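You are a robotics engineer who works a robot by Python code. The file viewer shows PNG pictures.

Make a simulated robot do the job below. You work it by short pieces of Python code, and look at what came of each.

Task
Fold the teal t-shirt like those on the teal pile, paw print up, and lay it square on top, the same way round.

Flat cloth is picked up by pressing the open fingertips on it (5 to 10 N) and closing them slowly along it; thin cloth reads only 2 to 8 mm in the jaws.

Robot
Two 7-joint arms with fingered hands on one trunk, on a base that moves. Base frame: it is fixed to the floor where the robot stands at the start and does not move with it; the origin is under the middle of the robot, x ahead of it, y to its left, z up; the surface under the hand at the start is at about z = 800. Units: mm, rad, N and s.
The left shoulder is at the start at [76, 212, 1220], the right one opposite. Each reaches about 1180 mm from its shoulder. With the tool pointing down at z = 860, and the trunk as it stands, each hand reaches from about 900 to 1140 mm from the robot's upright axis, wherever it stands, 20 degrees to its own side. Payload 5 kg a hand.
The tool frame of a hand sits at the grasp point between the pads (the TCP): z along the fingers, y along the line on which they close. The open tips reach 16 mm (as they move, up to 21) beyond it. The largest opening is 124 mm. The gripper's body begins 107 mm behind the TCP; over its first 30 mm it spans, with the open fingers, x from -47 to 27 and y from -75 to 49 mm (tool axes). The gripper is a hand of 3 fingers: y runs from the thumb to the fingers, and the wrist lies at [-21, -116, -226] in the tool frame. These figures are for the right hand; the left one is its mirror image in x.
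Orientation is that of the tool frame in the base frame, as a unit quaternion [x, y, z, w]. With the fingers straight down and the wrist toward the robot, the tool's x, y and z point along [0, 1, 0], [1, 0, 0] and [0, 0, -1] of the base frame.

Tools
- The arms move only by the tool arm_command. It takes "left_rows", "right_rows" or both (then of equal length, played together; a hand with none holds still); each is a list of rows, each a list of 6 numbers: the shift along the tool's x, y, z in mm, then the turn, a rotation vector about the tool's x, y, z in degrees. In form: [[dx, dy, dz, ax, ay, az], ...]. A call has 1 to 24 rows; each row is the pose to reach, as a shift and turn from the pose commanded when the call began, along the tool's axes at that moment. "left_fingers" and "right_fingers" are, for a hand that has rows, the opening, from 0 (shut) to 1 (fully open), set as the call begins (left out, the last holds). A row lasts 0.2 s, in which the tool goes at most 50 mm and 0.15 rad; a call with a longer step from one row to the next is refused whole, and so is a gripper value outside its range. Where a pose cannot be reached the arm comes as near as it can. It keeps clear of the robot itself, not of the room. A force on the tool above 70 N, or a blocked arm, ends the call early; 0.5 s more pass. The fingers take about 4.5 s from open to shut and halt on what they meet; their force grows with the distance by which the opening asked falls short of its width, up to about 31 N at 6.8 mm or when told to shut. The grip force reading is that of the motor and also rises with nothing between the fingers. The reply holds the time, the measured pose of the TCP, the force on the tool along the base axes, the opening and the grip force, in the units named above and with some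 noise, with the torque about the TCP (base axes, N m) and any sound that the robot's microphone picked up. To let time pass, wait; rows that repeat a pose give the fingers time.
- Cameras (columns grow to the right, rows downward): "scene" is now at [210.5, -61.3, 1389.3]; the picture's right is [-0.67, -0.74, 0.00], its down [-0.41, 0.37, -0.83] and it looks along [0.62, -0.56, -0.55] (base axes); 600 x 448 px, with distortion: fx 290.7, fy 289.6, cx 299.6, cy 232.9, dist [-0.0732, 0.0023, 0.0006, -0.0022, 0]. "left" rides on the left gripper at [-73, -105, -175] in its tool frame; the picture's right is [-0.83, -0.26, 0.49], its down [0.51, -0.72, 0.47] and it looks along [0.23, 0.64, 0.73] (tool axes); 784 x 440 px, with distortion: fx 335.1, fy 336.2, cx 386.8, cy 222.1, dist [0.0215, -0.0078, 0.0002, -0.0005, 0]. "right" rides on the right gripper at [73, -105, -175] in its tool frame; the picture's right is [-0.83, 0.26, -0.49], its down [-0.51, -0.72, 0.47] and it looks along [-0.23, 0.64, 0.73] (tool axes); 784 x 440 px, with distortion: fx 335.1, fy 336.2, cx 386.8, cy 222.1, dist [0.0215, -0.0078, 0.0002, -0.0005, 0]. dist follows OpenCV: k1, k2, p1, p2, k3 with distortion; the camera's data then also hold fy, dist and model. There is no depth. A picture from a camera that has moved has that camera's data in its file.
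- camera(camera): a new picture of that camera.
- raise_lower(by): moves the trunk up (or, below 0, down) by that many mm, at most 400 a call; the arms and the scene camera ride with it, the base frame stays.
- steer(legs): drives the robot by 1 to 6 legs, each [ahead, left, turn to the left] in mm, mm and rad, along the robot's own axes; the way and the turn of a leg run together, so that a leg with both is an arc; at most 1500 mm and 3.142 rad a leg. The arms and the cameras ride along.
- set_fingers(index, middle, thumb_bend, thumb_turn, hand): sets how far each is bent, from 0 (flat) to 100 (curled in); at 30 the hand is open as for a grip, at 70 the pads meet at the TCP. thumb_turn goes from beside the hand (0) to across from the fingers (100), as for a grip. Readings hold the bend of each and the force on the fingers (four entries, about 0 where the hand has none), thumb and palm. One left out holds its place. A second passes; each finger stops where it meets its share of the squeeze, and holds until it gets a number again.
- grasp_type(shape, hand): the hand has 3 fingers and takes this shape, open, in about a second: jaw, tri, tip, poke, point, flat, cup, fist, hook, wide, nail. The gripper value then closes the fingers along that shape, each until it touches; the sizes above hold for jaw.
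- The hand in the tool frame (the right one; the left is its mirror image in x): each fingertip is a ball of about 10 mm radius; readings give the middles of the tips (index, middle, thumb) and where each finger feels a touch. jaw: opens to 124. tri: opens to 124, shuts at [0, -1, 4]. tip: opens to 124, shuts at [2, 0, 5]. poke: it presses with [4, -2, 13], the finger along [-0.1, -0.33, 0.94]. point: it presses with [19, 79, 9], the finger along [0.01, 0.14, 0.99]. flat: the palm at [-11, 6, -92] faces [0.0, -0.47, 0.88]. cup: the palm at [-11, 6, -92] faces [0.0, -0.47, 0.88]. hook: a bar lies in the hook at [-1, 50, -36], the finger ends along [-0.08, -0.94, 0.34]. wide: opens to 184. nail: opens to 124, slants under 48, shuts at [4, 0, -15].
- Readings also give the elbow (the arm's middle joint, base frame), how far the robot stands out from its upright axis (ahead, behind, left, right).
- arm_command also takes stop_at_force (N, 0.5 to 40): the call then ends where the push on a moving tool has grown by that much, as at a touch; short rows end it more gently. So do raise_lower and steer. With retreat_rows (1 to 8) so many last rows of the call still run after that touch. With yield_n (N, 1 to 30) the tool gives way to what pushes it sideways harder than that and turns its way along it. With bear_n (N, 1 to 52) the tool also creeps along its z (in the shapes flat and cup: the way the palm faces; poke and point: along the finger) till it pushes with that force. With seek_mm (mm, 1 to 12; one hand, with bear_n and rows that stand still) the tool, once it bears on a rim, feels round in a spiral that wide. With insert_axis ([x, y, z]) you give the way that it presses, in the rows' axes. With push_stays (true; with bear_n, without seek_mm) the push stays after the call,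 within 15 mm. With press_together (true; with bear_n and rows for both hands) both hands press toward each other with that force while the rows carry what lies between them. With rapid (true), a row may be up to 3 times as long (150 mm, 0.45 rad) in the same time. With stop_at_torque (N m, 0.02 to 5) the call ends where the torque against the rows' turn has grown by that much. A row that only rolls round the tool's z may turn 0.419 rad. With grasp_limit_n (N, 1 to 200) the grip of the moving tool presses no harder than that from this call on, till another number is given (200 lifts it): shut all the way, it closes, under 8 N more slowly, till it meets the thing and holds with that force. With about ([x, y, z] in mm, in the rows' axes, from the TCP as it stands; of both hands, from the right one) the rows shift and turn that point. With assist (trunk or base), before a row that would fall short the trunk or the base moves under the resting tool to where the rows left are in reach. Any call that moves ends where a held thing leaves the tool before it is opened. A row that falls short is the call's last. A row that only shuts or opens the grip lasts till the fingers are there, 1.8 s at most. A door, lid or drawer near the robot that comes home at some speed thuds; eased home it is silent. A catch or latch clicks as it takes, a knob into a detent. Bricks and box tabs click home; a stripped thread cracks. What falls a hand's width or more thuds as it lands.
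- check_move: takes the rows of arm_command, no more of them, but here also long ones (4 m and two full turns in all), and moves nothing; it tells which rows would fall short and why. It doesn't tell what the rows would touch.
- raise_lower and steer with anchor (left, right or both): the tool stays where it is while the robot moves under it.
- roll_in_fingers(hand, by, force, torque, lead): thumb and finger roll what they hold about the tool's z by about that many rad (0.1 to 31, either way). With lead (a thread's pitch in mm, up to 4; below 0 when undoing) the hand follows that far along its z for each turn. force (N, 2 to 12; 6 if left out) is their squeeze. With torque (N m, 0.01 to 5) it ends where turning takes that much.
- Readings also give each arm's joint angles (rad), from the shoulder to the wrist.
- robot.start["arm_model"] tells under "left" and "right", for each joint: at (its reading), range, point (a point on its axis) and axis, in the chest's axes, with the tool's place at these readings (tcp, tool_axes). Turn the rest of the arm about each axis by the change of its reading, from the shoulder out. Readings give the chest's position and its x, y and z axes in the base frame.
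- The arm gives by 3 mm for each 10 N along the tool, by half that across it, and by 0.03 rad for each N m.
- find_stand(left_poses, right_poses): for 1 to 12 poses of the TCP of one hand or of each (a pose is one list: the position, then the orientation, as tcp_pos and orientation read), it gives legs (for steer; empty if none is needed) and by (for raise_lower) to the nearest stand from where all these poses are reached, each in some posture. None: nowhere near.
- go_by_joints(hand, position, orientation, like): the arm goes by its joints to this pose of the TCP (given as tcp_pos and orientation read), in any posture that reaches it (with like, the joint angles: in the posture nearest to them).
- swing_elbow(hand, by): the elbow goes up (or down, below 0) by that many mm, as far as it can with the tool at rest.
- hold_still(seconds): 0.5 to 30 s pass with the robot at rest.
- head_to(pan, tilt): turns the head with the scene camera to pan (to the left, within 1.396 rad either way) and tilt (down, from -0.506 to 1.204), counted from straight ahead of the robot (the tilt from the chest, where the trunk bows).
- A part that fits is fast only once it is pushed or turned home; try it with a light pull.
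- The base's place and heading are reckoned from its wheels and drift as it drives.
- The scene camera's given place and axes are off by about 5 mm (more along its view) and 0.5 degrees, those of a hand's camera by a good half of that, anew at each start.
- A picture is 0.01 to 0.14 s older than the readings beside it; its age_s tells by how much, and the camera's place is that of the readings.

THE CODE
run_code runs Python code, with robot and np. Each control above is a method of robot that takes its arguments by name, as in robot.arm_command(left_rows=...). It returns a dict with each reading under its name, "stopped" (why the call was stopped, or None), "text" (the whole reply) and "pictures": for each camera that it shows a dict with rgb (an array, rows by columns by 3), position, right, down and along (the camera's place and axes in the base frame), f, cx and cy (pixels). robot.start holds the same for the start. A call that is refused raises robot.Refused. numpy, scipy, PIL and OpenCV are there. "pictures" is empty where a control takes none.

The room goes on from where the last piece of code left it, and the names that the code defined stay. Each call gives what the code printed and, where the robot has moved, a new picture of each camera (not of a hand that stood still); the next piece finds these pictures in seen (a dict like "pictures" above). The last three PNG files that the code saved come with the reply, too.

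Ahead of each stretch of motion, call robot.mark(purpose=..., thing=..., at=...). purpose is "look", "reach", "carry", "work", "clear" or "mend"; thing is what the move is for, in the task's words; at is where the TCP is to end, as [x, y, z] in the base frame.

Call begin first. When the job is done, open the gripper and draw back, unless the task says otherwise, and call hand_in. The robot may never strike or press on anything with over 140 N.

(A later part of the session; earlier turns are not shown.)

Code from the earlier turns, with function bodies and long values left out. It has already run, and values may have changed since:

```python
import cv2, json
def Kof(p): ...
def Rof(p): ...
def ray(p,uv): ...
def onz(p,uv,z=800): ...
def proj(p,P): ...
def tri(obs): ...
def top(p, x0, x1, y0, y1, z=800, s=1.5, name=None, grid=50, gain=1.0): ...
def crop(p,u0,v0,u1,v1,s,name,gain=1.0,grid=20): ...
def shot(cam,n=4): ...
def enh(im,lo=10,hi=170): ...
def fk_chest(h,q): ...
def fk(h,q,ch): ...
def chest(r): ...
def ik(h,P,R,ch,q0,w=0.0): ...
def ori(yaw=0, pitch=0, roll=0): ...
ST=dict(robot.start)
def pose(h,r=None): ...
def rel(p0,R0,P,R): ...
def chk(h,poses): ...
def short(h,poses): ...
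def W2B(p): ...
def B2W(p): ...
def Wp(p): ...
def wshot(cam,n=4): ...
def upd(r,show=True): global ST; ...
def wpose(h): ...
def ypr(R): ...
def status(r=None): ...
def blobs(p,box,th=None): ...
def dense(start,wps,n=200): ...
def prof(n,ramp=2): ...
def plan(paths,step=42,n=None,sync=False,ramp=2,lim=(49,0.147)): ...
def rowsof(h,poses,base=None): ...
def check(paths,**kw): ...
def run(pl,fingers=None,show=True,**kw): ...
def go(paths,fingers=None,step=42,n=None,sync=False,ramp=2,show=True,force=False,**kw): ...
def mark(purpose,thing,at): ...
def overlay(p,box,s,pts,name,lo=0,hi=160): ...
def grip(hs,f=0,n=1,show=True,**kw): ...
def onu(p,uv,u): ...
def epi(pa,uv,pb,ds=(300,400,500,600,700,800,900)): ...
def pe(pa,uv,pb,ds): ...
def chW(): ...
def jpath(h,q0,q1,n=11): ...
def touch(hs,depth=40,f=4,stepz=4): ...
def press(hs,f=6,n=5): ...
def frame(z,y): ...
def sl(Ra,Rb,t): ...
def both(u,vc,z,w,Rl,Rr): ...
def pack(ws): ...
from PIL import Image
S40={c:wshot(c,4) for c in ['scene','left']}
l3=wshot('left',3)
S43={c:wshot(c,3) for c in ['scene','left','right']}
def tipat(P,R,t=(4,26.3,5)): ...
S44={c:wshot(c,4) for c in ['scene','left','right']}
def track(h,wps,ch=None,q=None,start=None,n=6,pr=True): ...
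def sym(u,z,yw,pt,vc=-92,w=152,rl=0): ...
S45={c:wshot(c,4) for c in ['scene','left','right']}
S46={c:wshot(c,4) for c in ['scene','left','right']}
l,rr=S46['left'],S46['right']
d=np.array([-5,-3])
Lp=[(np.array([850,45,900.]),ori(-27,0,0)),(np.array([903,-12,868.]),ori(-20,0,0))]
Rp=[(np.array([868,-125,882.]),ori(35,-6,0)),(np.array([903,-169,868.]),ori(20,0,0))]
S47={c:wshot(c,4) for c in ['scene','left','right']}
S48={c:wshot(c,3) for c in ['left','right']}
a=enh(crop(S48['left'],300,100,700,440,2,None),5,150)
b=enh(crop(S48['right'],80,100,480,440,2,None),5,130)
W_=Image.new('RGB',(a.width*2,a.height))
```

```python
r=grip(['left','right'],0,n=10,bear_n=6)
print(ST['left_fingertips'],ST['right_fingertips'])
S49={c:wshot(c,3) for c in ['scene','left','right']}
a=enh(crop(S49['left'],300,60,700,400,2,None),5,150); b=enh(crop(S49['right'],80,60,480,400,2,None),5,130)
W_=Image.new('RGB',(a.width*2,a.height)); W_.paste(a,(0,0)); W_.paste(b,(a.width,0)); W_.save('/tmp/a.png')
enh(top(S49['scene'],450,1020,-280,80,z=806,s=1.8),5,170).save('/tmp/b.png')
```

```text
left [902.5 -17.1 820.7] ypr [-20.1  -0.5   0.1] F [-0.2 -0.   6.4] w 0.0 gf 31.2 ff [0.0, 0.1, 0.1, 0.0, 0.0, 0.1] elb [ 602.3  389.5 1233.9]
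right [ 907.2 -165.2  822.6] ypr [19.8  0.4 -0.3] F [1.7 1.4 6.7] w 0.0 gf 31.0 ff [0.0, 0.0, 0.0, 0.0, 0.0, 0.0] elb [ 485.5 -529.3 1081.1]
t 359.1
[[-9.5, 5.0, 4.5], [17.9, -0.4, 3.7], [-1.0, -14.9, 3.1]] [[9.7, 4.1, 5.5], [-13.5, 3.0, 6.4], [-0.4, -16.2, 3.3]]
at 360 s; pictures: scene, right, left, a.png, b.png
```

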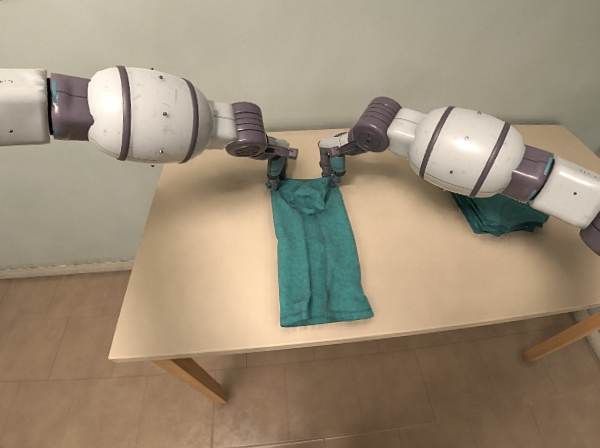

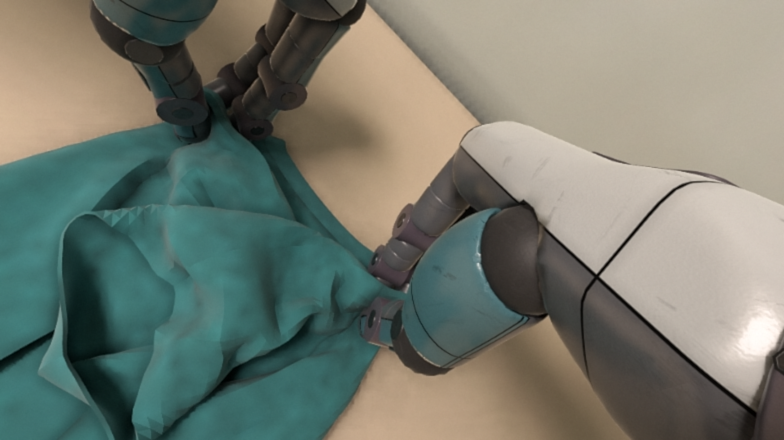

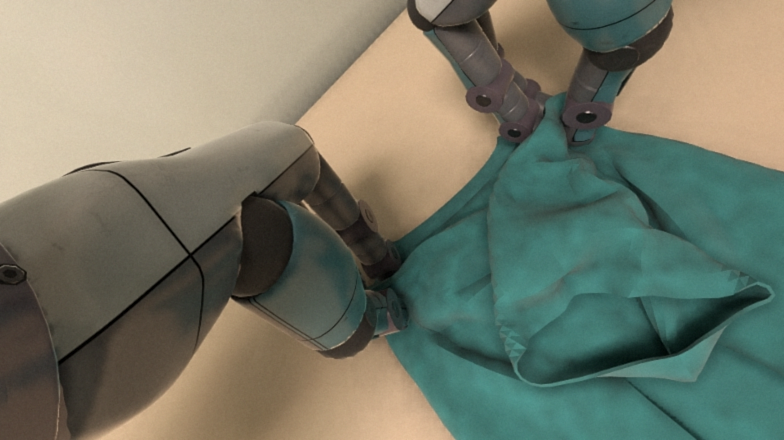

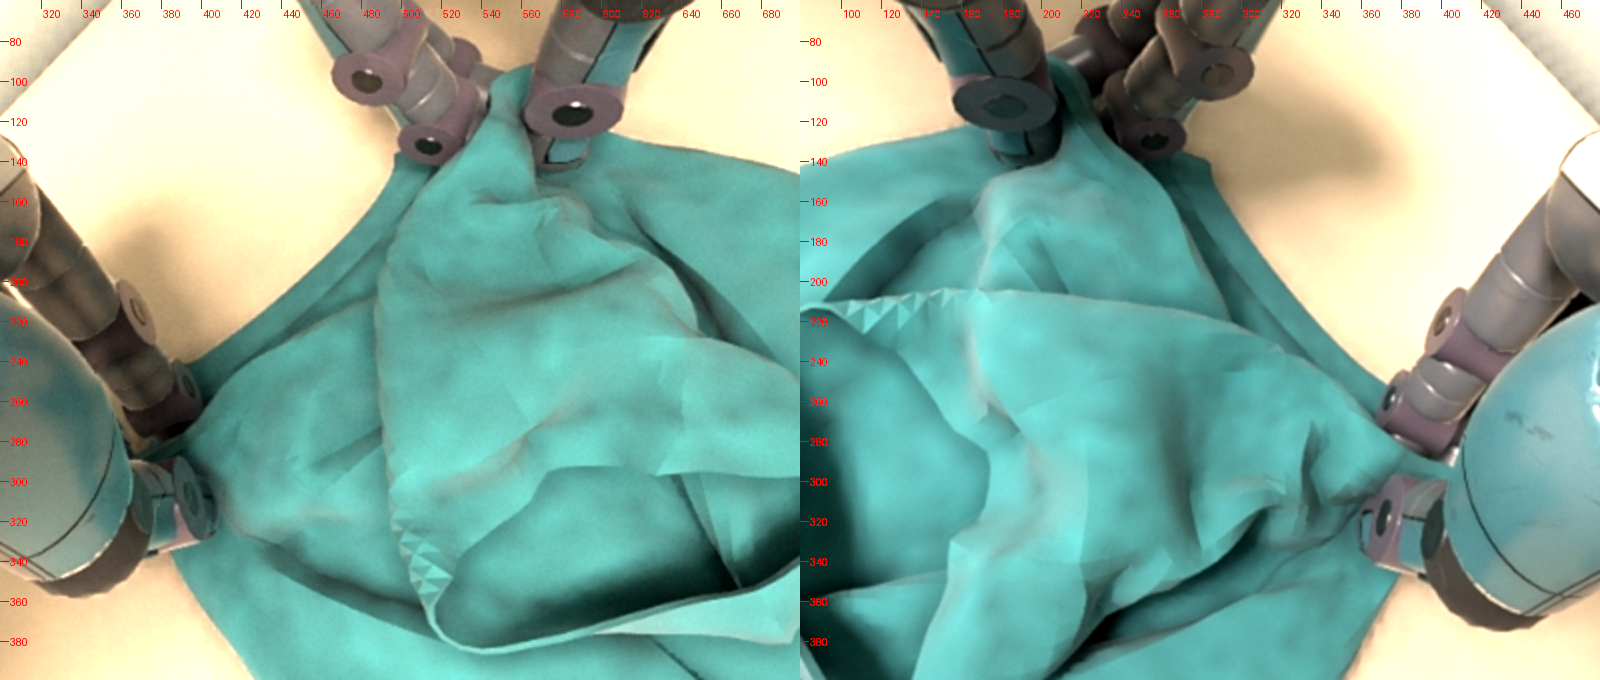

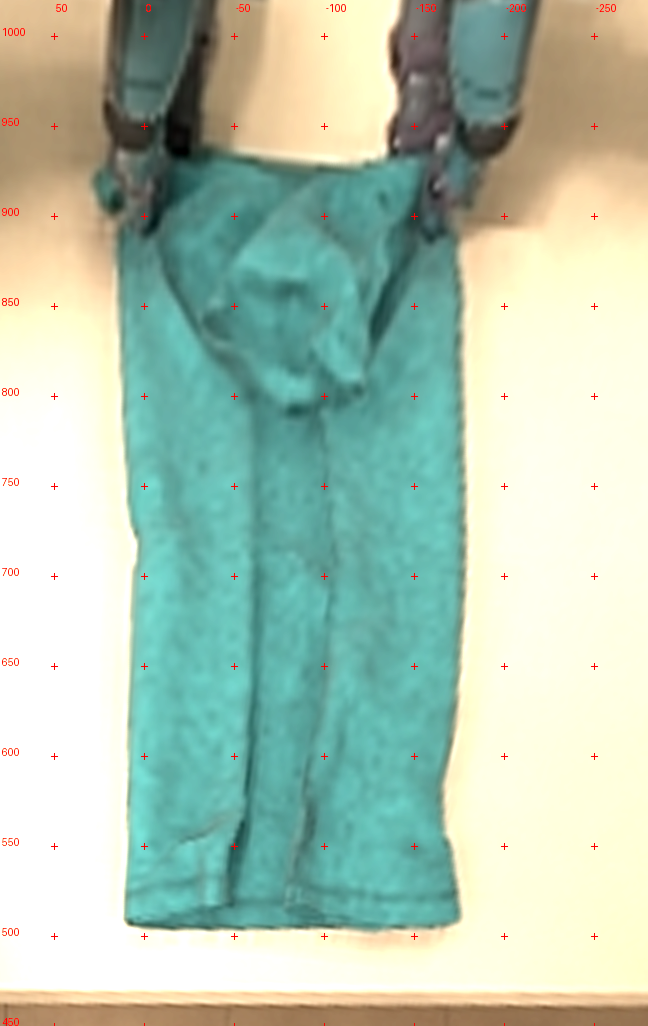

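```python
def sy(u,z,pt,yw=20,vc=-91,w=151,du=2): 
    (pl_,Rl),(pr_,Rr)=both(u,vc,z,w,ori(-yw,pt,0),ori(yw,pt,0))
    return (pl_-[du,0,0],Rl),(pr_+[du,0,0],Rr)
mark('work','teal t-shirt (fold in half)',[650,-91,845])
r=go(pack([sy(925,862,-7),sy(962,935,-14),sy(925,975,-9),sy(850,972,0)]),step=26,sync=True)
S50={c:wshot(c,3) for c in ['scene','left','right']}
enh(crop(S50['scene'],220,90,420,340,4,None),5,170).save('/tmp/b.png')
```

```text
12 rows: every row is in reach
left [847.9 -14.9 969.1] ypr [-19.7   0.4   0. ] F [ 0.8 -0.9 -0.3] w 0.0 gf 31.6 ff [0.0, 0.0, 0.1, 0.1, 0.0, 0.0] elb [ 569.5  427.2 1332. ]
right [ 853.5 -166.9  968.4] ypr [20.3  0.   0.2] F [0.3 2.2 0.2] w 0.0 gf 30.6 ff [0.1, 0.1, 0.0, 0.0, 0.1, 0.0] elb [ 468.8 -563.8 1145. ]
t 362.7
at 363 s; pictures: scene, right, left, b.png
```

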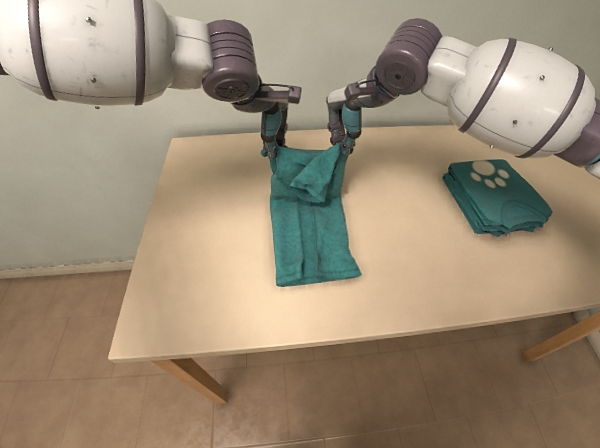

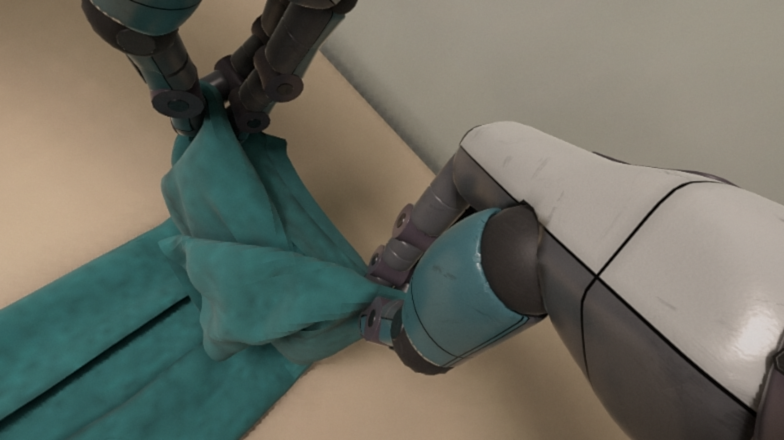

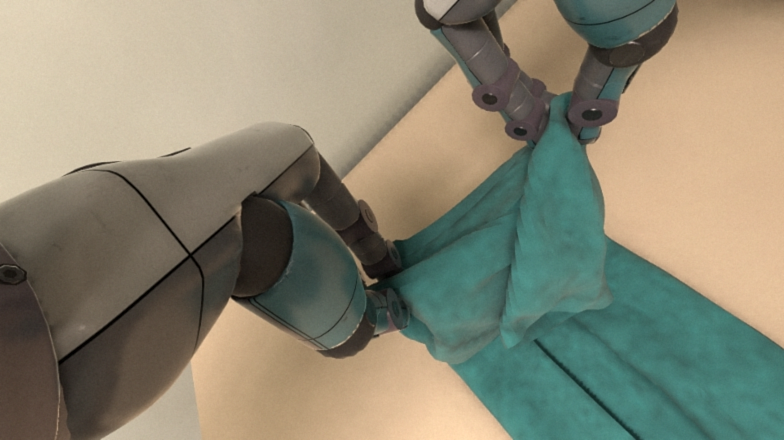

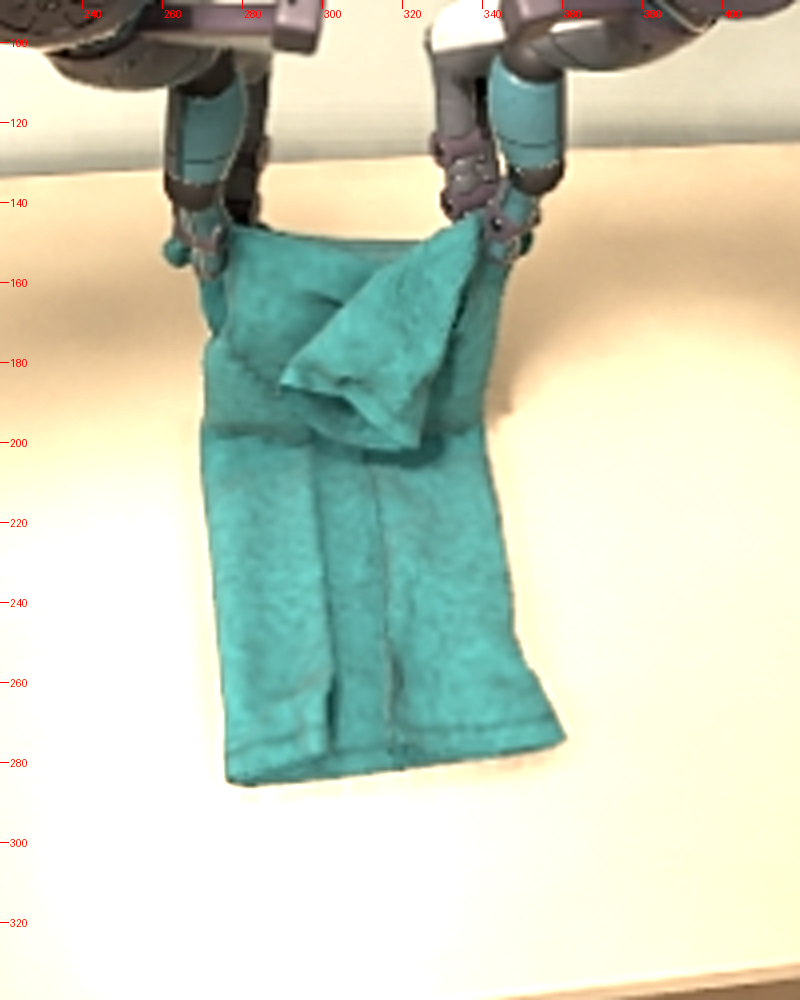

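```python
sc=S50['scene']
for uv in [(276,285),(361,274),(320,281.5),(270,196),(340,196)]: print(uv,onz(sc,uv,806))
a=enh(top(S50['left'],560,960,-260,80,z=806,s=2.),5,150); b=enh(top(S50['right'],560,960,-260,80,z=806,s=2.),5,130); c=enh(top(sc,560,960,-260,80,z=806,s=2.),5,170)
W_=Image.new('RGB',(a.width*3,a.height)); W_.paste(a,(0,0)); W_.paste(b,(a.width,0)); W_.paste(c,(2*a.width,0)); W_.save('/tmp/a.png')
enh(crop(sc,430,145,570,250,8,None),5,170).save('/tmp/b.png')
```

```text
(276, 285) [598.   13.8 806. ]
(361, 274) [ 605.4 -172.3  806. ]
(320, 281.5) [596.6 -80.3 806. ]
(270, 196) [868.7  15.7 806. ]
(340, 196) [ 849.5 -172.3  806. ]
at 363 s; pictures: b.png
```

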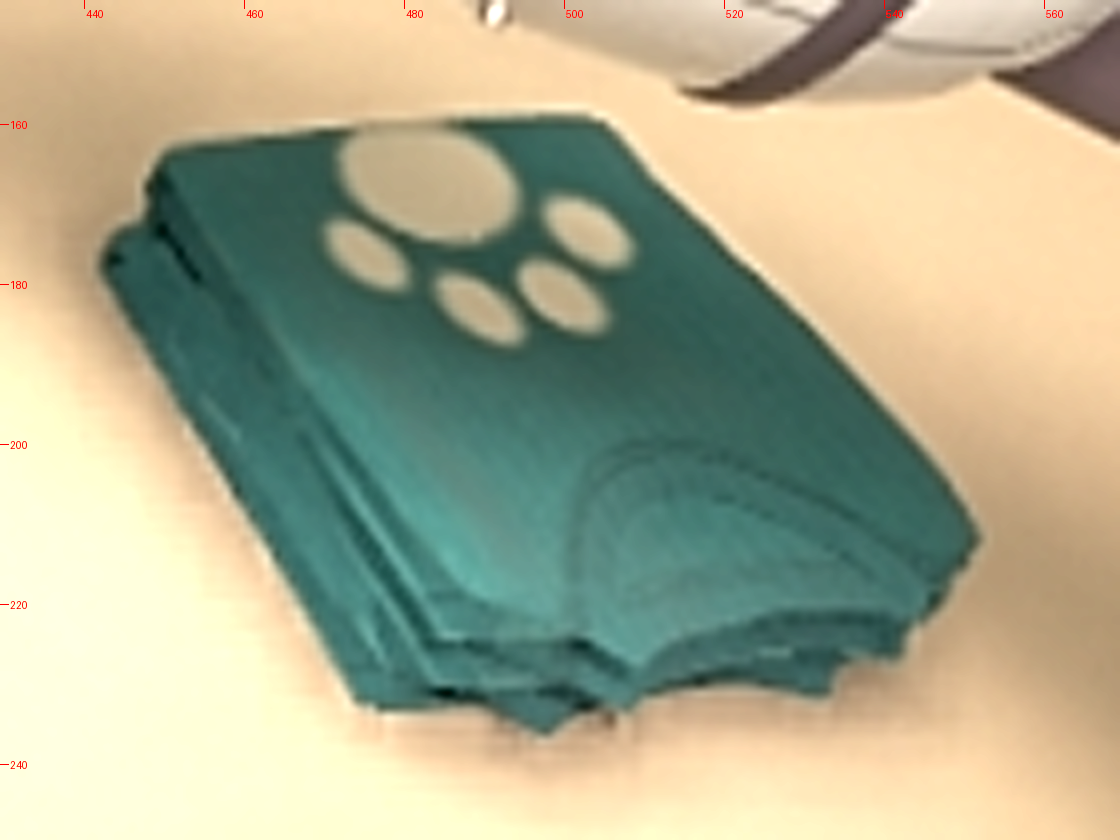

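```python
mark('work','teal t-shirt (fold in half)',[618,-91,845])
r=go(pack([sy(765,955,6),sy(690,915,11),sy(650,880,14)]),step=26,sync=True)
S51={c:wshot(c,4) for c in ['scene','left','right']}
enh(crop(S51['scene'],220,130,420,340,5,None),5,190).save('/tmp/b.png')
a=enh(top(S51['left'],520,920,-260,80,z=815,s=2.),5,170); b=enh(top(S51['right'],520,920,-260,80,z=815,s=2.),5,150); c=enh(top(S51['scene'],520,920,-260,80,z=806,s=2.),5,190)
W_=Image.new('RGB',(a.width*3,a.height)); W_.paste(a,(0,0)); W_.paste(b,(a.width,0)); W_.paste(c,(2*a.width,0)); W_.save('/tmp/a.png')
```

```text
11 rows: every row is in reach
left [647.2 -14.2 880. ] ypr [-20.1  13.9  -0. ] F [ 0.7 -0.9  0.3] w 0.0 gf 31.0 ff [0.0, 0.1, 0.0, 0.0, 0.0, 0.1] elb [ 560.6  470.6 1234.9]
right [ 651.1 -166.5  881.2] ypr [19.8 13.9  0.2] F [ 0.8  1.9 -0.2] w 0.0 gf 31.2 ff [0.1, 0.0, 0.1, 0.0, 0.1, 0.0] elb [ 321.8 -645.9 1112.1]
t 366.1
at 367 s; pictures: scene, right, left, b.png
```

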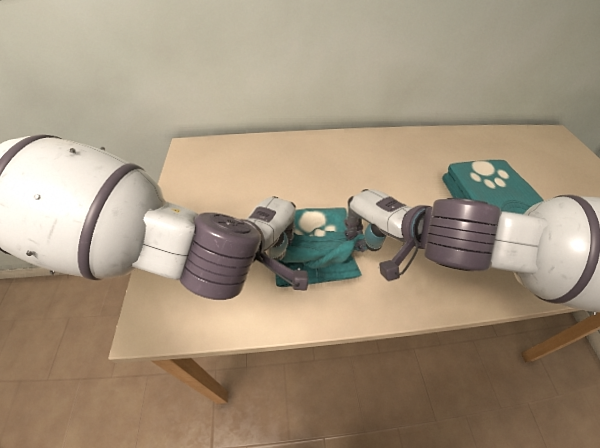

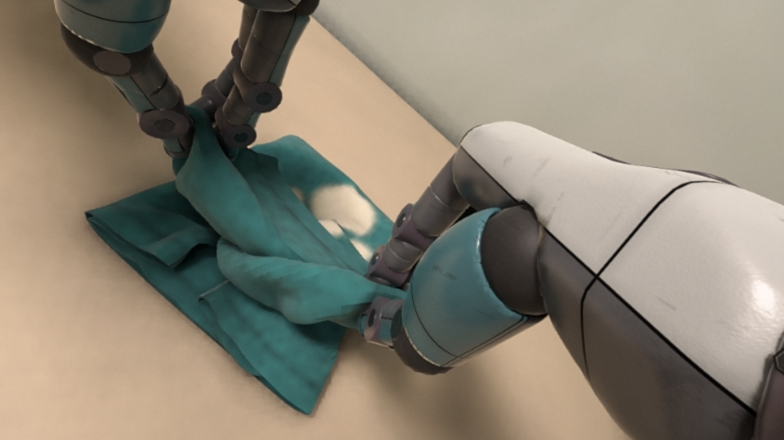

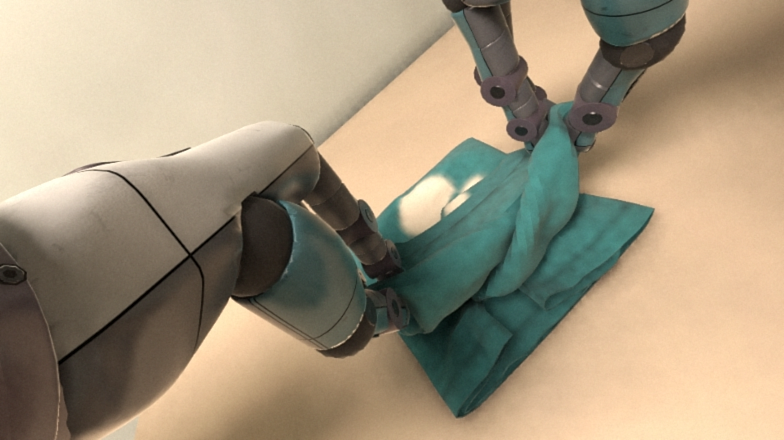

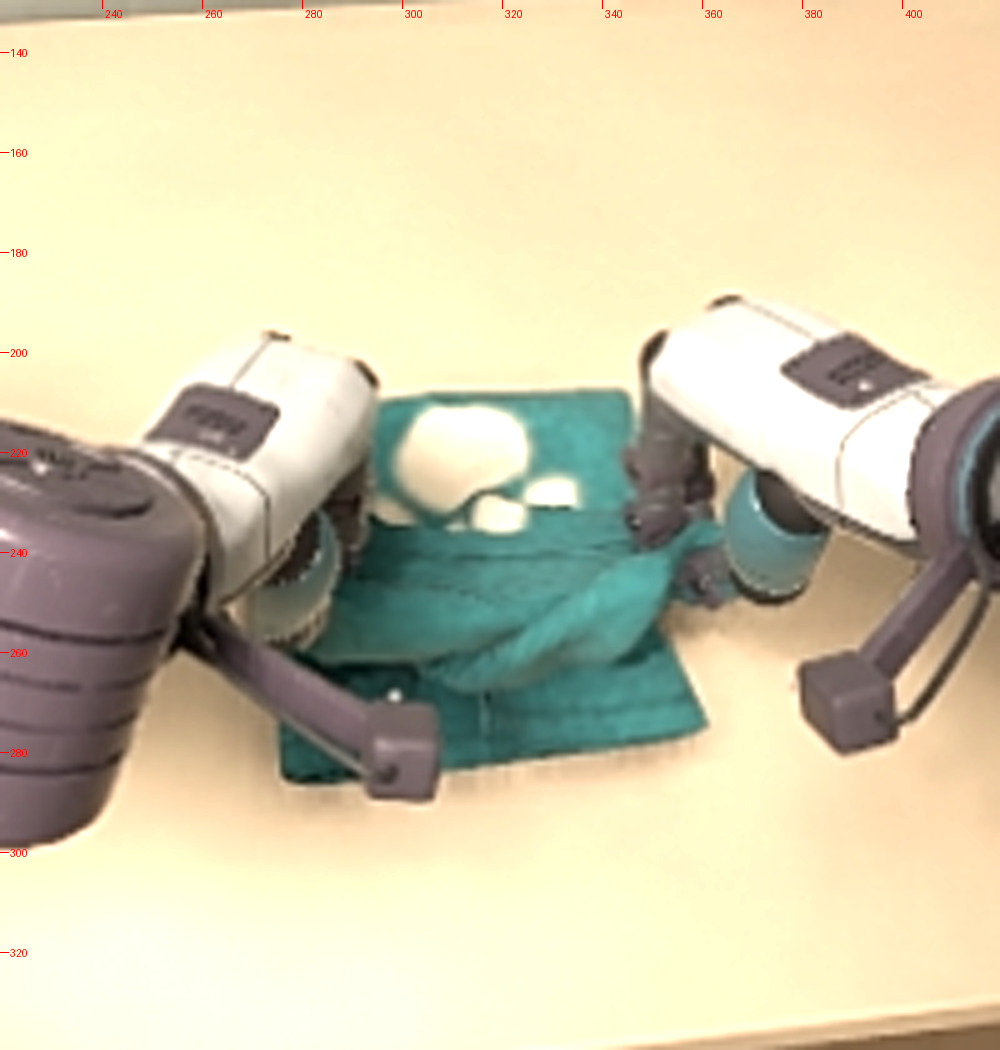

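```python
a=enh(top(S51['left'],560,880,-230,50,z=818,s=2.2),5,190); b=enh(top(S51['right'],560,880,-230,50,z=818,s=2.2),5,170); c=enh(top(S51['scene'],560,880,-230,50,z=818,s=2.2),5,210)
W_=Image.new('RGB',(a.width*3,a.height)); W_.paste(a,(0,0)); W_.paste(b,(a.width,0)); W_.paste(c,(2*a.width,0)); W_.save('/tmp/a2.png')
a=enh(top(S50['scene'],630,960,-740,-440,z=845,s=2.2),5,190); b=enh(top(S44['left'],630,960,-740,-440,z=845,s=2.2),5,190); c=enh(top(S45['left'],630,960,-740,-440,z=845,s=2.2),5,190)
W_=Image.new('RGB',(a.width*3,a.height)); W_.paste(a,(0,0)); W_.paste(b,(a.width,0)); W_.paste(c,(2*a.width,0)); W_.save('/tmp/b2.png')
print(tri([(S51['left'],(470,138)),(S51['scene'],(345,207.5))]), tri([(S51['left'],(427,204)),(S51['right'],(342,208))]), tri([(S51['left'],(427,204)),(S51['scene'],(312,220))]))
```

```text
(array([ 767.8, -169. ,  844.2]), [4.711934492332771, 4.711934492332786]) (array([737.3, -91.1, 839.1]), [0.59546909426814, 0.5954690942681462]) (array([743.2, -86.6, 837.5]), [5.624480456497584, 5.624480456497588])
at 367 s; pictures: a2.png, b2.png
```

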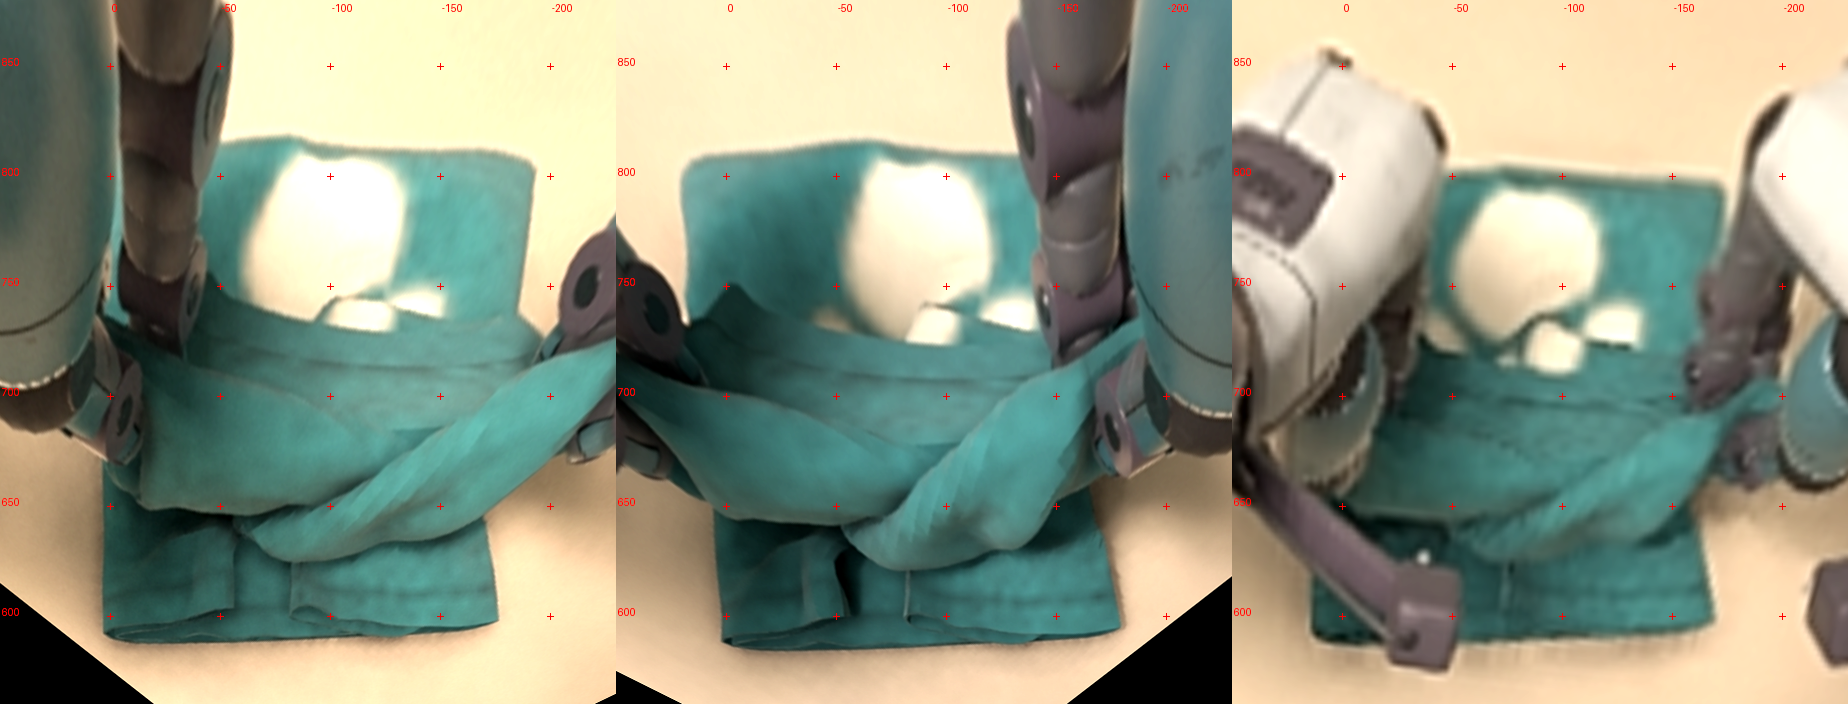

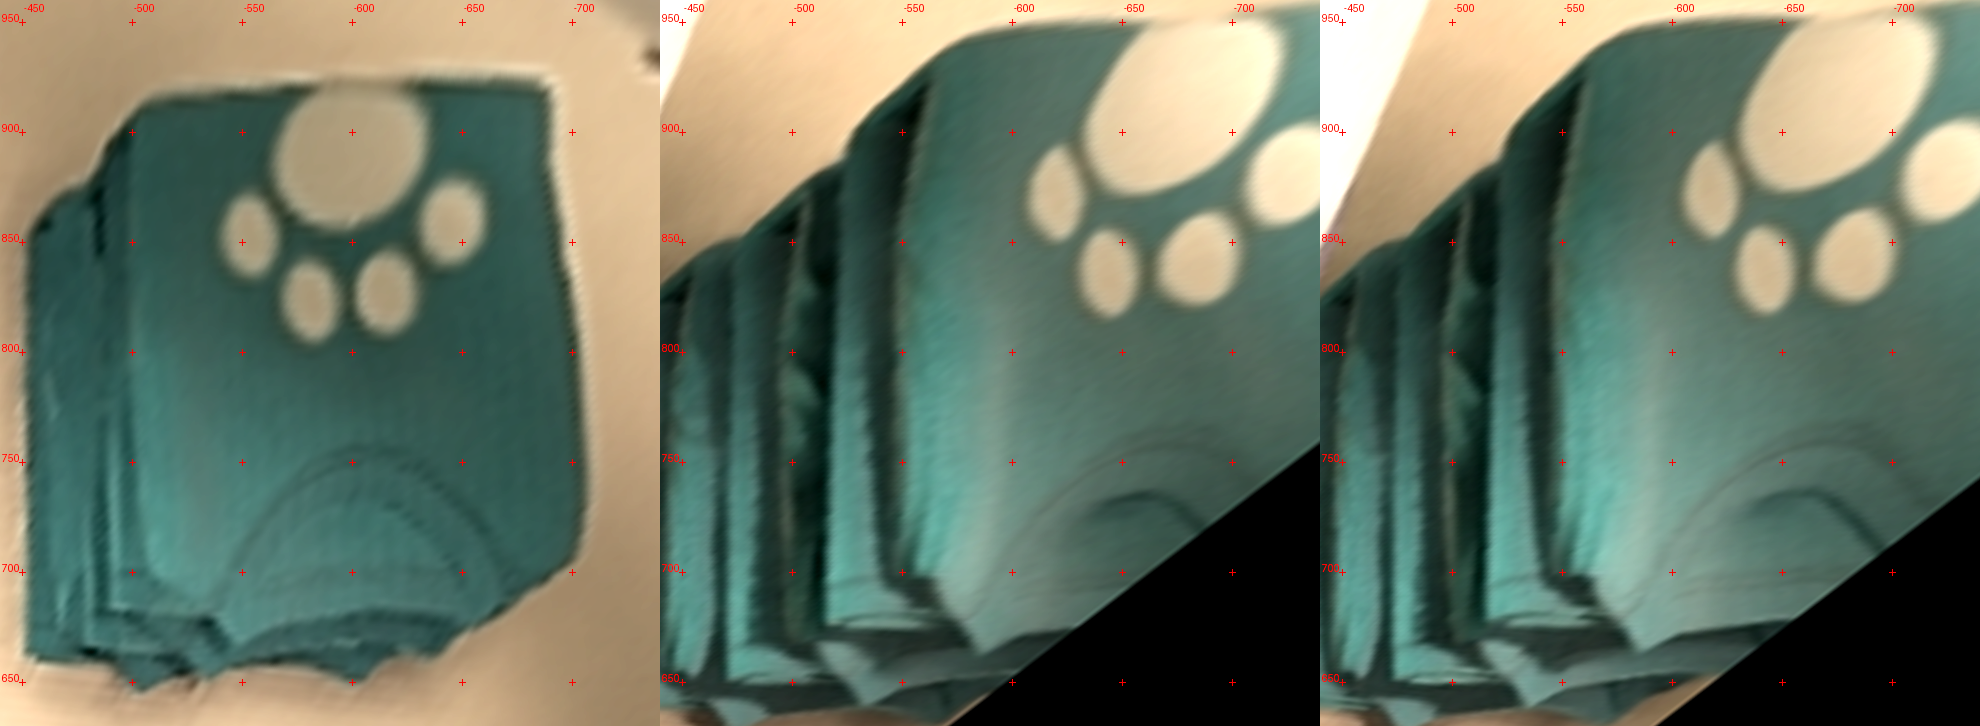

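```python
from scipy import ndimage as ndi
def blobs(p,box,thr=None):
    u0,v0,u1,v1=box; a=p['rgb'][v0:v1,u0:u1].astype(float)
    a=cv2.resize(a,None,fx=4,fy=4,interpolation=cv2.INTER_CUBIC)
    m=(a[...,0]/(a[...,1]+1))>0.85
    lab,n=ndi.label(m); out=[]
    for i in range(1,n+1):
        ys,xs=np.nonzero(lab==i)
        if len(ys)<150: continue
        if xs.min()==0 or ys.min()==0 or xs.max()==m.shape[1]-1 or ys.max()==m.shape[0]-1: continue
        out.append((round(u0+(xs.mean()+.5)/4-.5,1),round(v0+(ys.mean()+.5)/4-.5,1),len(ys)//16))
    return out
views={'S40':S40['left'],'l3':l3,'S44':S44['left'],'S45':S45['left']}
boxes={'S40':(180,0,370,160),'l3':(160,0,360,160),'S44':(30,0,220,160),'S45':(30,0,220,170)}
ims=[]
for k,v in views.items():
    print(k,v['position'],blobs(v,boxes[k])); b=boxes[k]; ims.append(enh(crop(v,b[0],0,b[0]+190,165,5,None),5,170))
print('scene',S50['scene']['position'],blobs(S50['scene'],(430,145,570,250)))
W_=Image.new('RGB',(1900,1650))
for i,im in enumerate(ims): W_.paste(im,((i%2)*950,(i//2)*825))
W_.save('/tmp/p.png')
```

```text
S40 [ 474.7 -152.5 1035.9] [(np.float64(247.3), np.float64(77.9), 534)]
l3 [ 454.2 -158.   996.5] [(np.float64(235.0), np.float64(46.7), 517)]
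S44 [ 445.6   -7.4 1028.1] [(np.float64(87.7), np.float64(51.9), 570)]
S45 [ 444.4  -41.  1024.7] [(np.float64(83.0), np.float64(62.2), 610)]
scene [ 299.    -5.6 1357.5] [(np.float64(502.9), np.float64(173.5), 76), (np.float64(499.8), np.float64(181.5), 77), (np.float64(489.6), np.float64(183.1), 71)]
at 367 s; pictures: p.png
```

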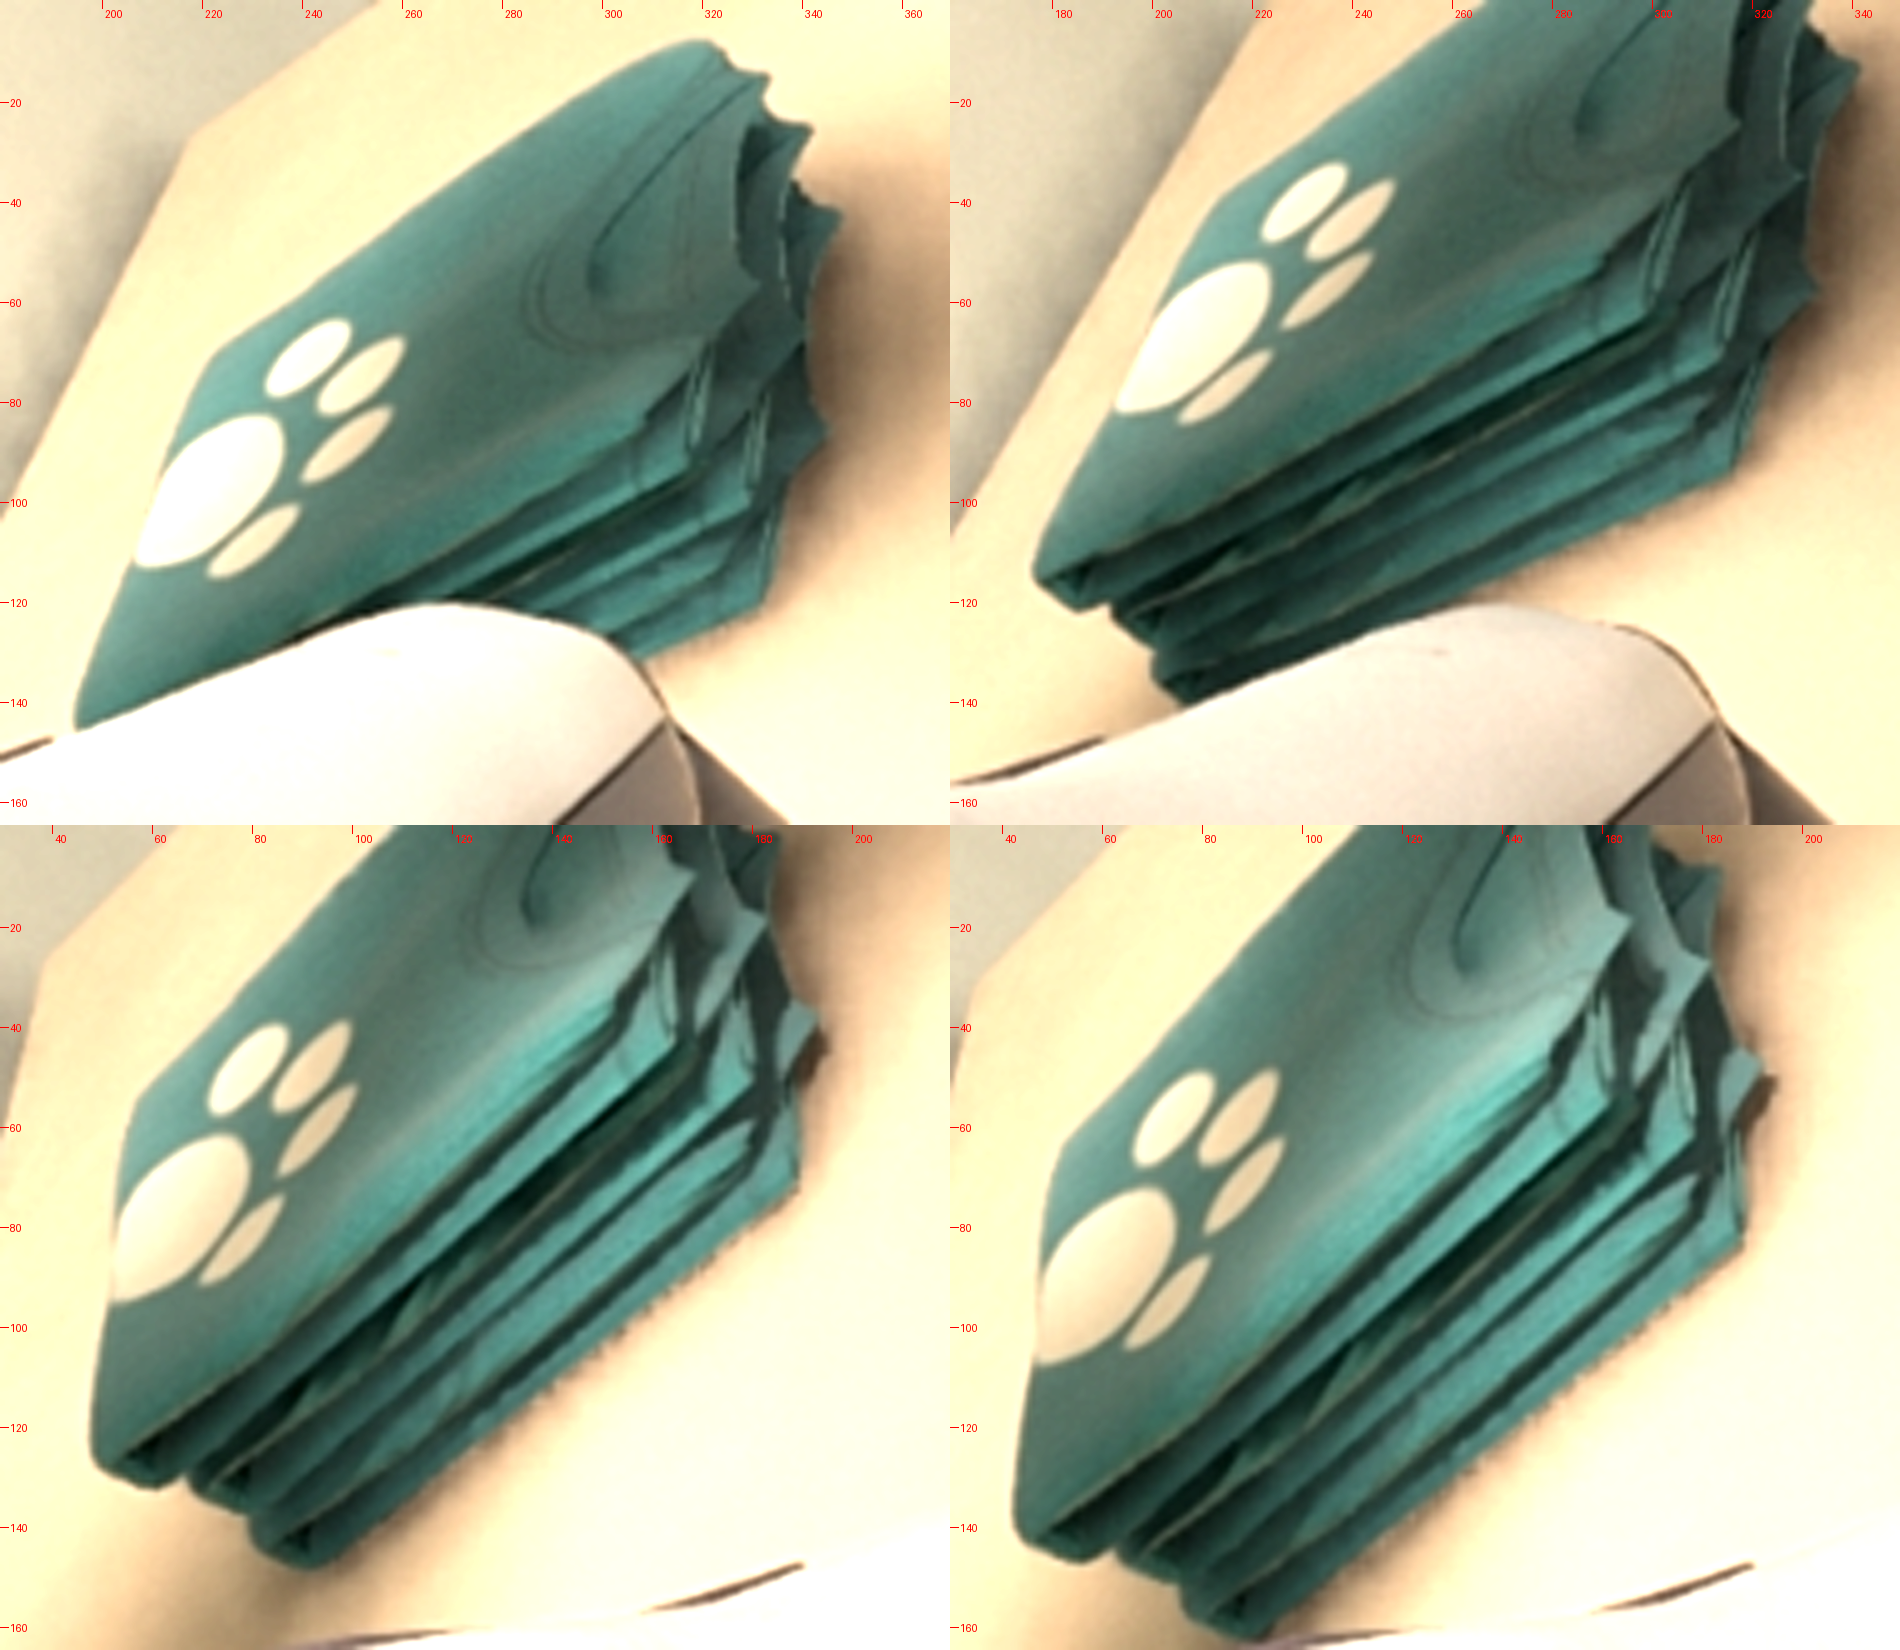

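```python
A,B,C,D=S40['left'],l3,S44['left'],S45['left']; SC=S50['scene']
pts={
'toe1(left)':[(A,(230,107.5)),(B,(214.5,76.5)),(C,(77.5,82.5)),(D,(73,95)),(SC,(475.5,176))],
'toe2':[(A,(249,88.3)),(B,(235,57.3)),(C,(92.7,60.5)),(D,(88.3,71.7)),(SC,(489.6,183.1))],
'toe3':[(A,(251.7,74.5)),(B,(239.7,43.3)),(C,(92,47.7)),(D,(87.2,58)),(SC,(499.8,181.5))],
'toe4':[(A,(241,71)),(B,(230.3,40)),(C,(79.3,48.3)),(D,(74.3,58.3)),(SC,(502.9,173.5))],
'collarL top':[(A,(331.5,56.5)),(B,(317.5,24)),(C,(168.3,9.5)),(D,(165.7,18)),(SC,(508.5,228))],
'collarL bot':[(A,(345.5,86)),(B,(333.5,57)),(C,(193.5,37)),(D,(191.5,46)),(SC,(497.5,236))],
'hemL top':[(A,(318,92)),(B,(300,63)),(C,(164.5,44)),(D,(161.5,55.5)),(SC,(484,224.5))],
'hemL bot':[(A,(332,120)),(B,(315.5,93.5)),(C,(189,72)),(D,(188,83)),(SC,(474.5,232))],
'farL top':[(A,(194.5,143)),(B,(176.5,114)),(C,(48.5,127)),(D,(43.5,142)),(SC,(450.5,163.5))],
'farR top':[(A,(222,70.5)),(B,(213,38.5)),(C,(57,54.5)),(D,(52,63.5)),(SC,(504.5,159.5))],
'collarR top':[(A,(333.5,14.5)),(SC,(545,221))],
'shoulderR top':[(A,(321.5,8)),(SC,(552,212))],
}
for k,v in pts.items():
    t1=tri([x for x in v if x[0] is not SC]) if len(v)>2 else (None,None)
    t2=tri(v)
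    print(k,'| left only',t1[0],'| all',t2[0],np.round(t2[1],1))
print('bottom hem on table',[onz(p,uv,804) for p,uv in pts['hemL bot']])
print('bottom collar on table',[onz(p,uv,806) for p,uv in pts['collarL bot']])
print('far L bottom',onz(C,(92,148.5),804),onz(D,(90,162.5),804),onz(SC,(442,177.5),812))
```

```text
toe1(left) | left only [ 803.9 -522.7  875.9] | all [ 809.3 -525.2  875.4] [ 1.9  2.1  3.8  4.9 11. ]
toe2 | left only [ 776.5 -546.3  874.6] | all [ 782.7 -550.9  873.4] [1.7 1.6 3.8 4.6 9.8]
toe3 | left only [ 775.1 -571.5  877.5] | all [ 783.9 -580.3  875.3] [ 1.6  1.6  4.3  4.8 10. ]
toe4 | left only [ 799.5 -592.7  880.7] | all [ 810.6 -604.5  877.9] [ 1.7  1.5  4.5  5.1 10.3]
collarL top | left only [ 641.2 -524.1  866.4] | all [ 641.5 -520.6  868.2] [2.4 1.  3.9 4.5 7.5]
collarL bot | left only [ 645.6 -517.7  830.3] | all [ 647.  -516.5  831.4] [2.6 0.8 5.  4.6 7.7]
hemL top | left only [ 664.4 -484.6  857.3] | all [ 660.5 -472.8  862.5] [3.5 1.8 3.9 3.6 8.9]
hemL bot | left only [ 675.5 -485.8  816.7] | all [ 670.6 -473.2  823.4] [3.3 1.3 4.2 4.3 8.1]
farL top | left only [ 865.2 -487.3  874.1] | all [ 864.5 -482.4  875.7] [ 4.3  2.4  3.4  4.4 12.5]
farR top | left only [ 848.3 -625.8  884.6] | all [ 862.3 -640.3  881.4] [ 1.   1.7  4.2  6.  11.4]
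collarR top | left only None | all [ 655.8 -626.9  869.5] [3.6 3.6]
shoulderR top | left only None | all [ 679.  -662.7  872. ] [3.8 3.8]
bottom hem on table [array([ 691.3, -509.1,  804. ]), array([ 694.7, -510.7,  804. ]), array([ 685.3, -509.4,  804. ]), array([ 685.8, -510.3,  804. ]), array([ 693.1, -488.8,  804. ])]
bottom collar on table [array([ 672.3, -565.7,  806. ]), array([ 675.3, -570.3,  806. ]), array([ 665.2, -574.2,  806. ]), array([ 667.3, -576.3,  806. ]), array([ 673.2, -542.2,  806. ])]
far L bottom [ 903.9 -525.9  804. ] [ 901.7 -522.7  804. ] [ 891.5 -483.   812. ]
at 367 s; pictures: none, as the robot has not moved
```

```python
mark('work','teal t-shirt (fold in half)',[676,-91,852])
r=go(pack([sy(668,876,15),sy(678,862,17)]),step=10,sync=True,ramp=1)
S52={c:wshot(c,4) for c in ['scene','left','right']}
def tri3(S,u0=560,u1=880,v0=-230,v1=50,z=825,name='/tmp/a2.png',s=2.2):
    a=enh(top(S['left'],u0,u1,v0,v1,z=z,s=s),5,190); b=enh(top(S['right'],u0,u1,v0,v1,z=z,s=s),5,170); c=enh(top(S['scene'],u0,u1,v0,v1,z=z,s=s),5,210)
    W_=Image.new('RGB',(a.width*3,a.height)); W_.paste(a,(0,0)); W_.paste(b,(a.width,0)); W_.paste(c,(2*a.width,0)); W_.save(name)
tri3(S52,z=818)
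```

```text
5 rows: every row is in reach
left [676.3 -15.8 861.9] ypr [-20.2  16.8  -0. ] F [ 0.7 -0.4 -0.1] w 0.0 gf 31.0 ff [0.1, 0.0, 0.0, 0.0, 0.1, 0.0] elb [ 560.7  470.7 1217.1]
right [ 679.8 -166.5  862.3] ypr [20.  16.7 -0.3] F [0.1 1.1 0.7] w 0.0 gf 31.8 ff [0.0, 0.0, 0.0, 0.1, 0.1, 0.0] elb [ 327.2 -640.  1097. ]
t 368.5
at 370 s; pictures: scene, right, left, a2.png
```

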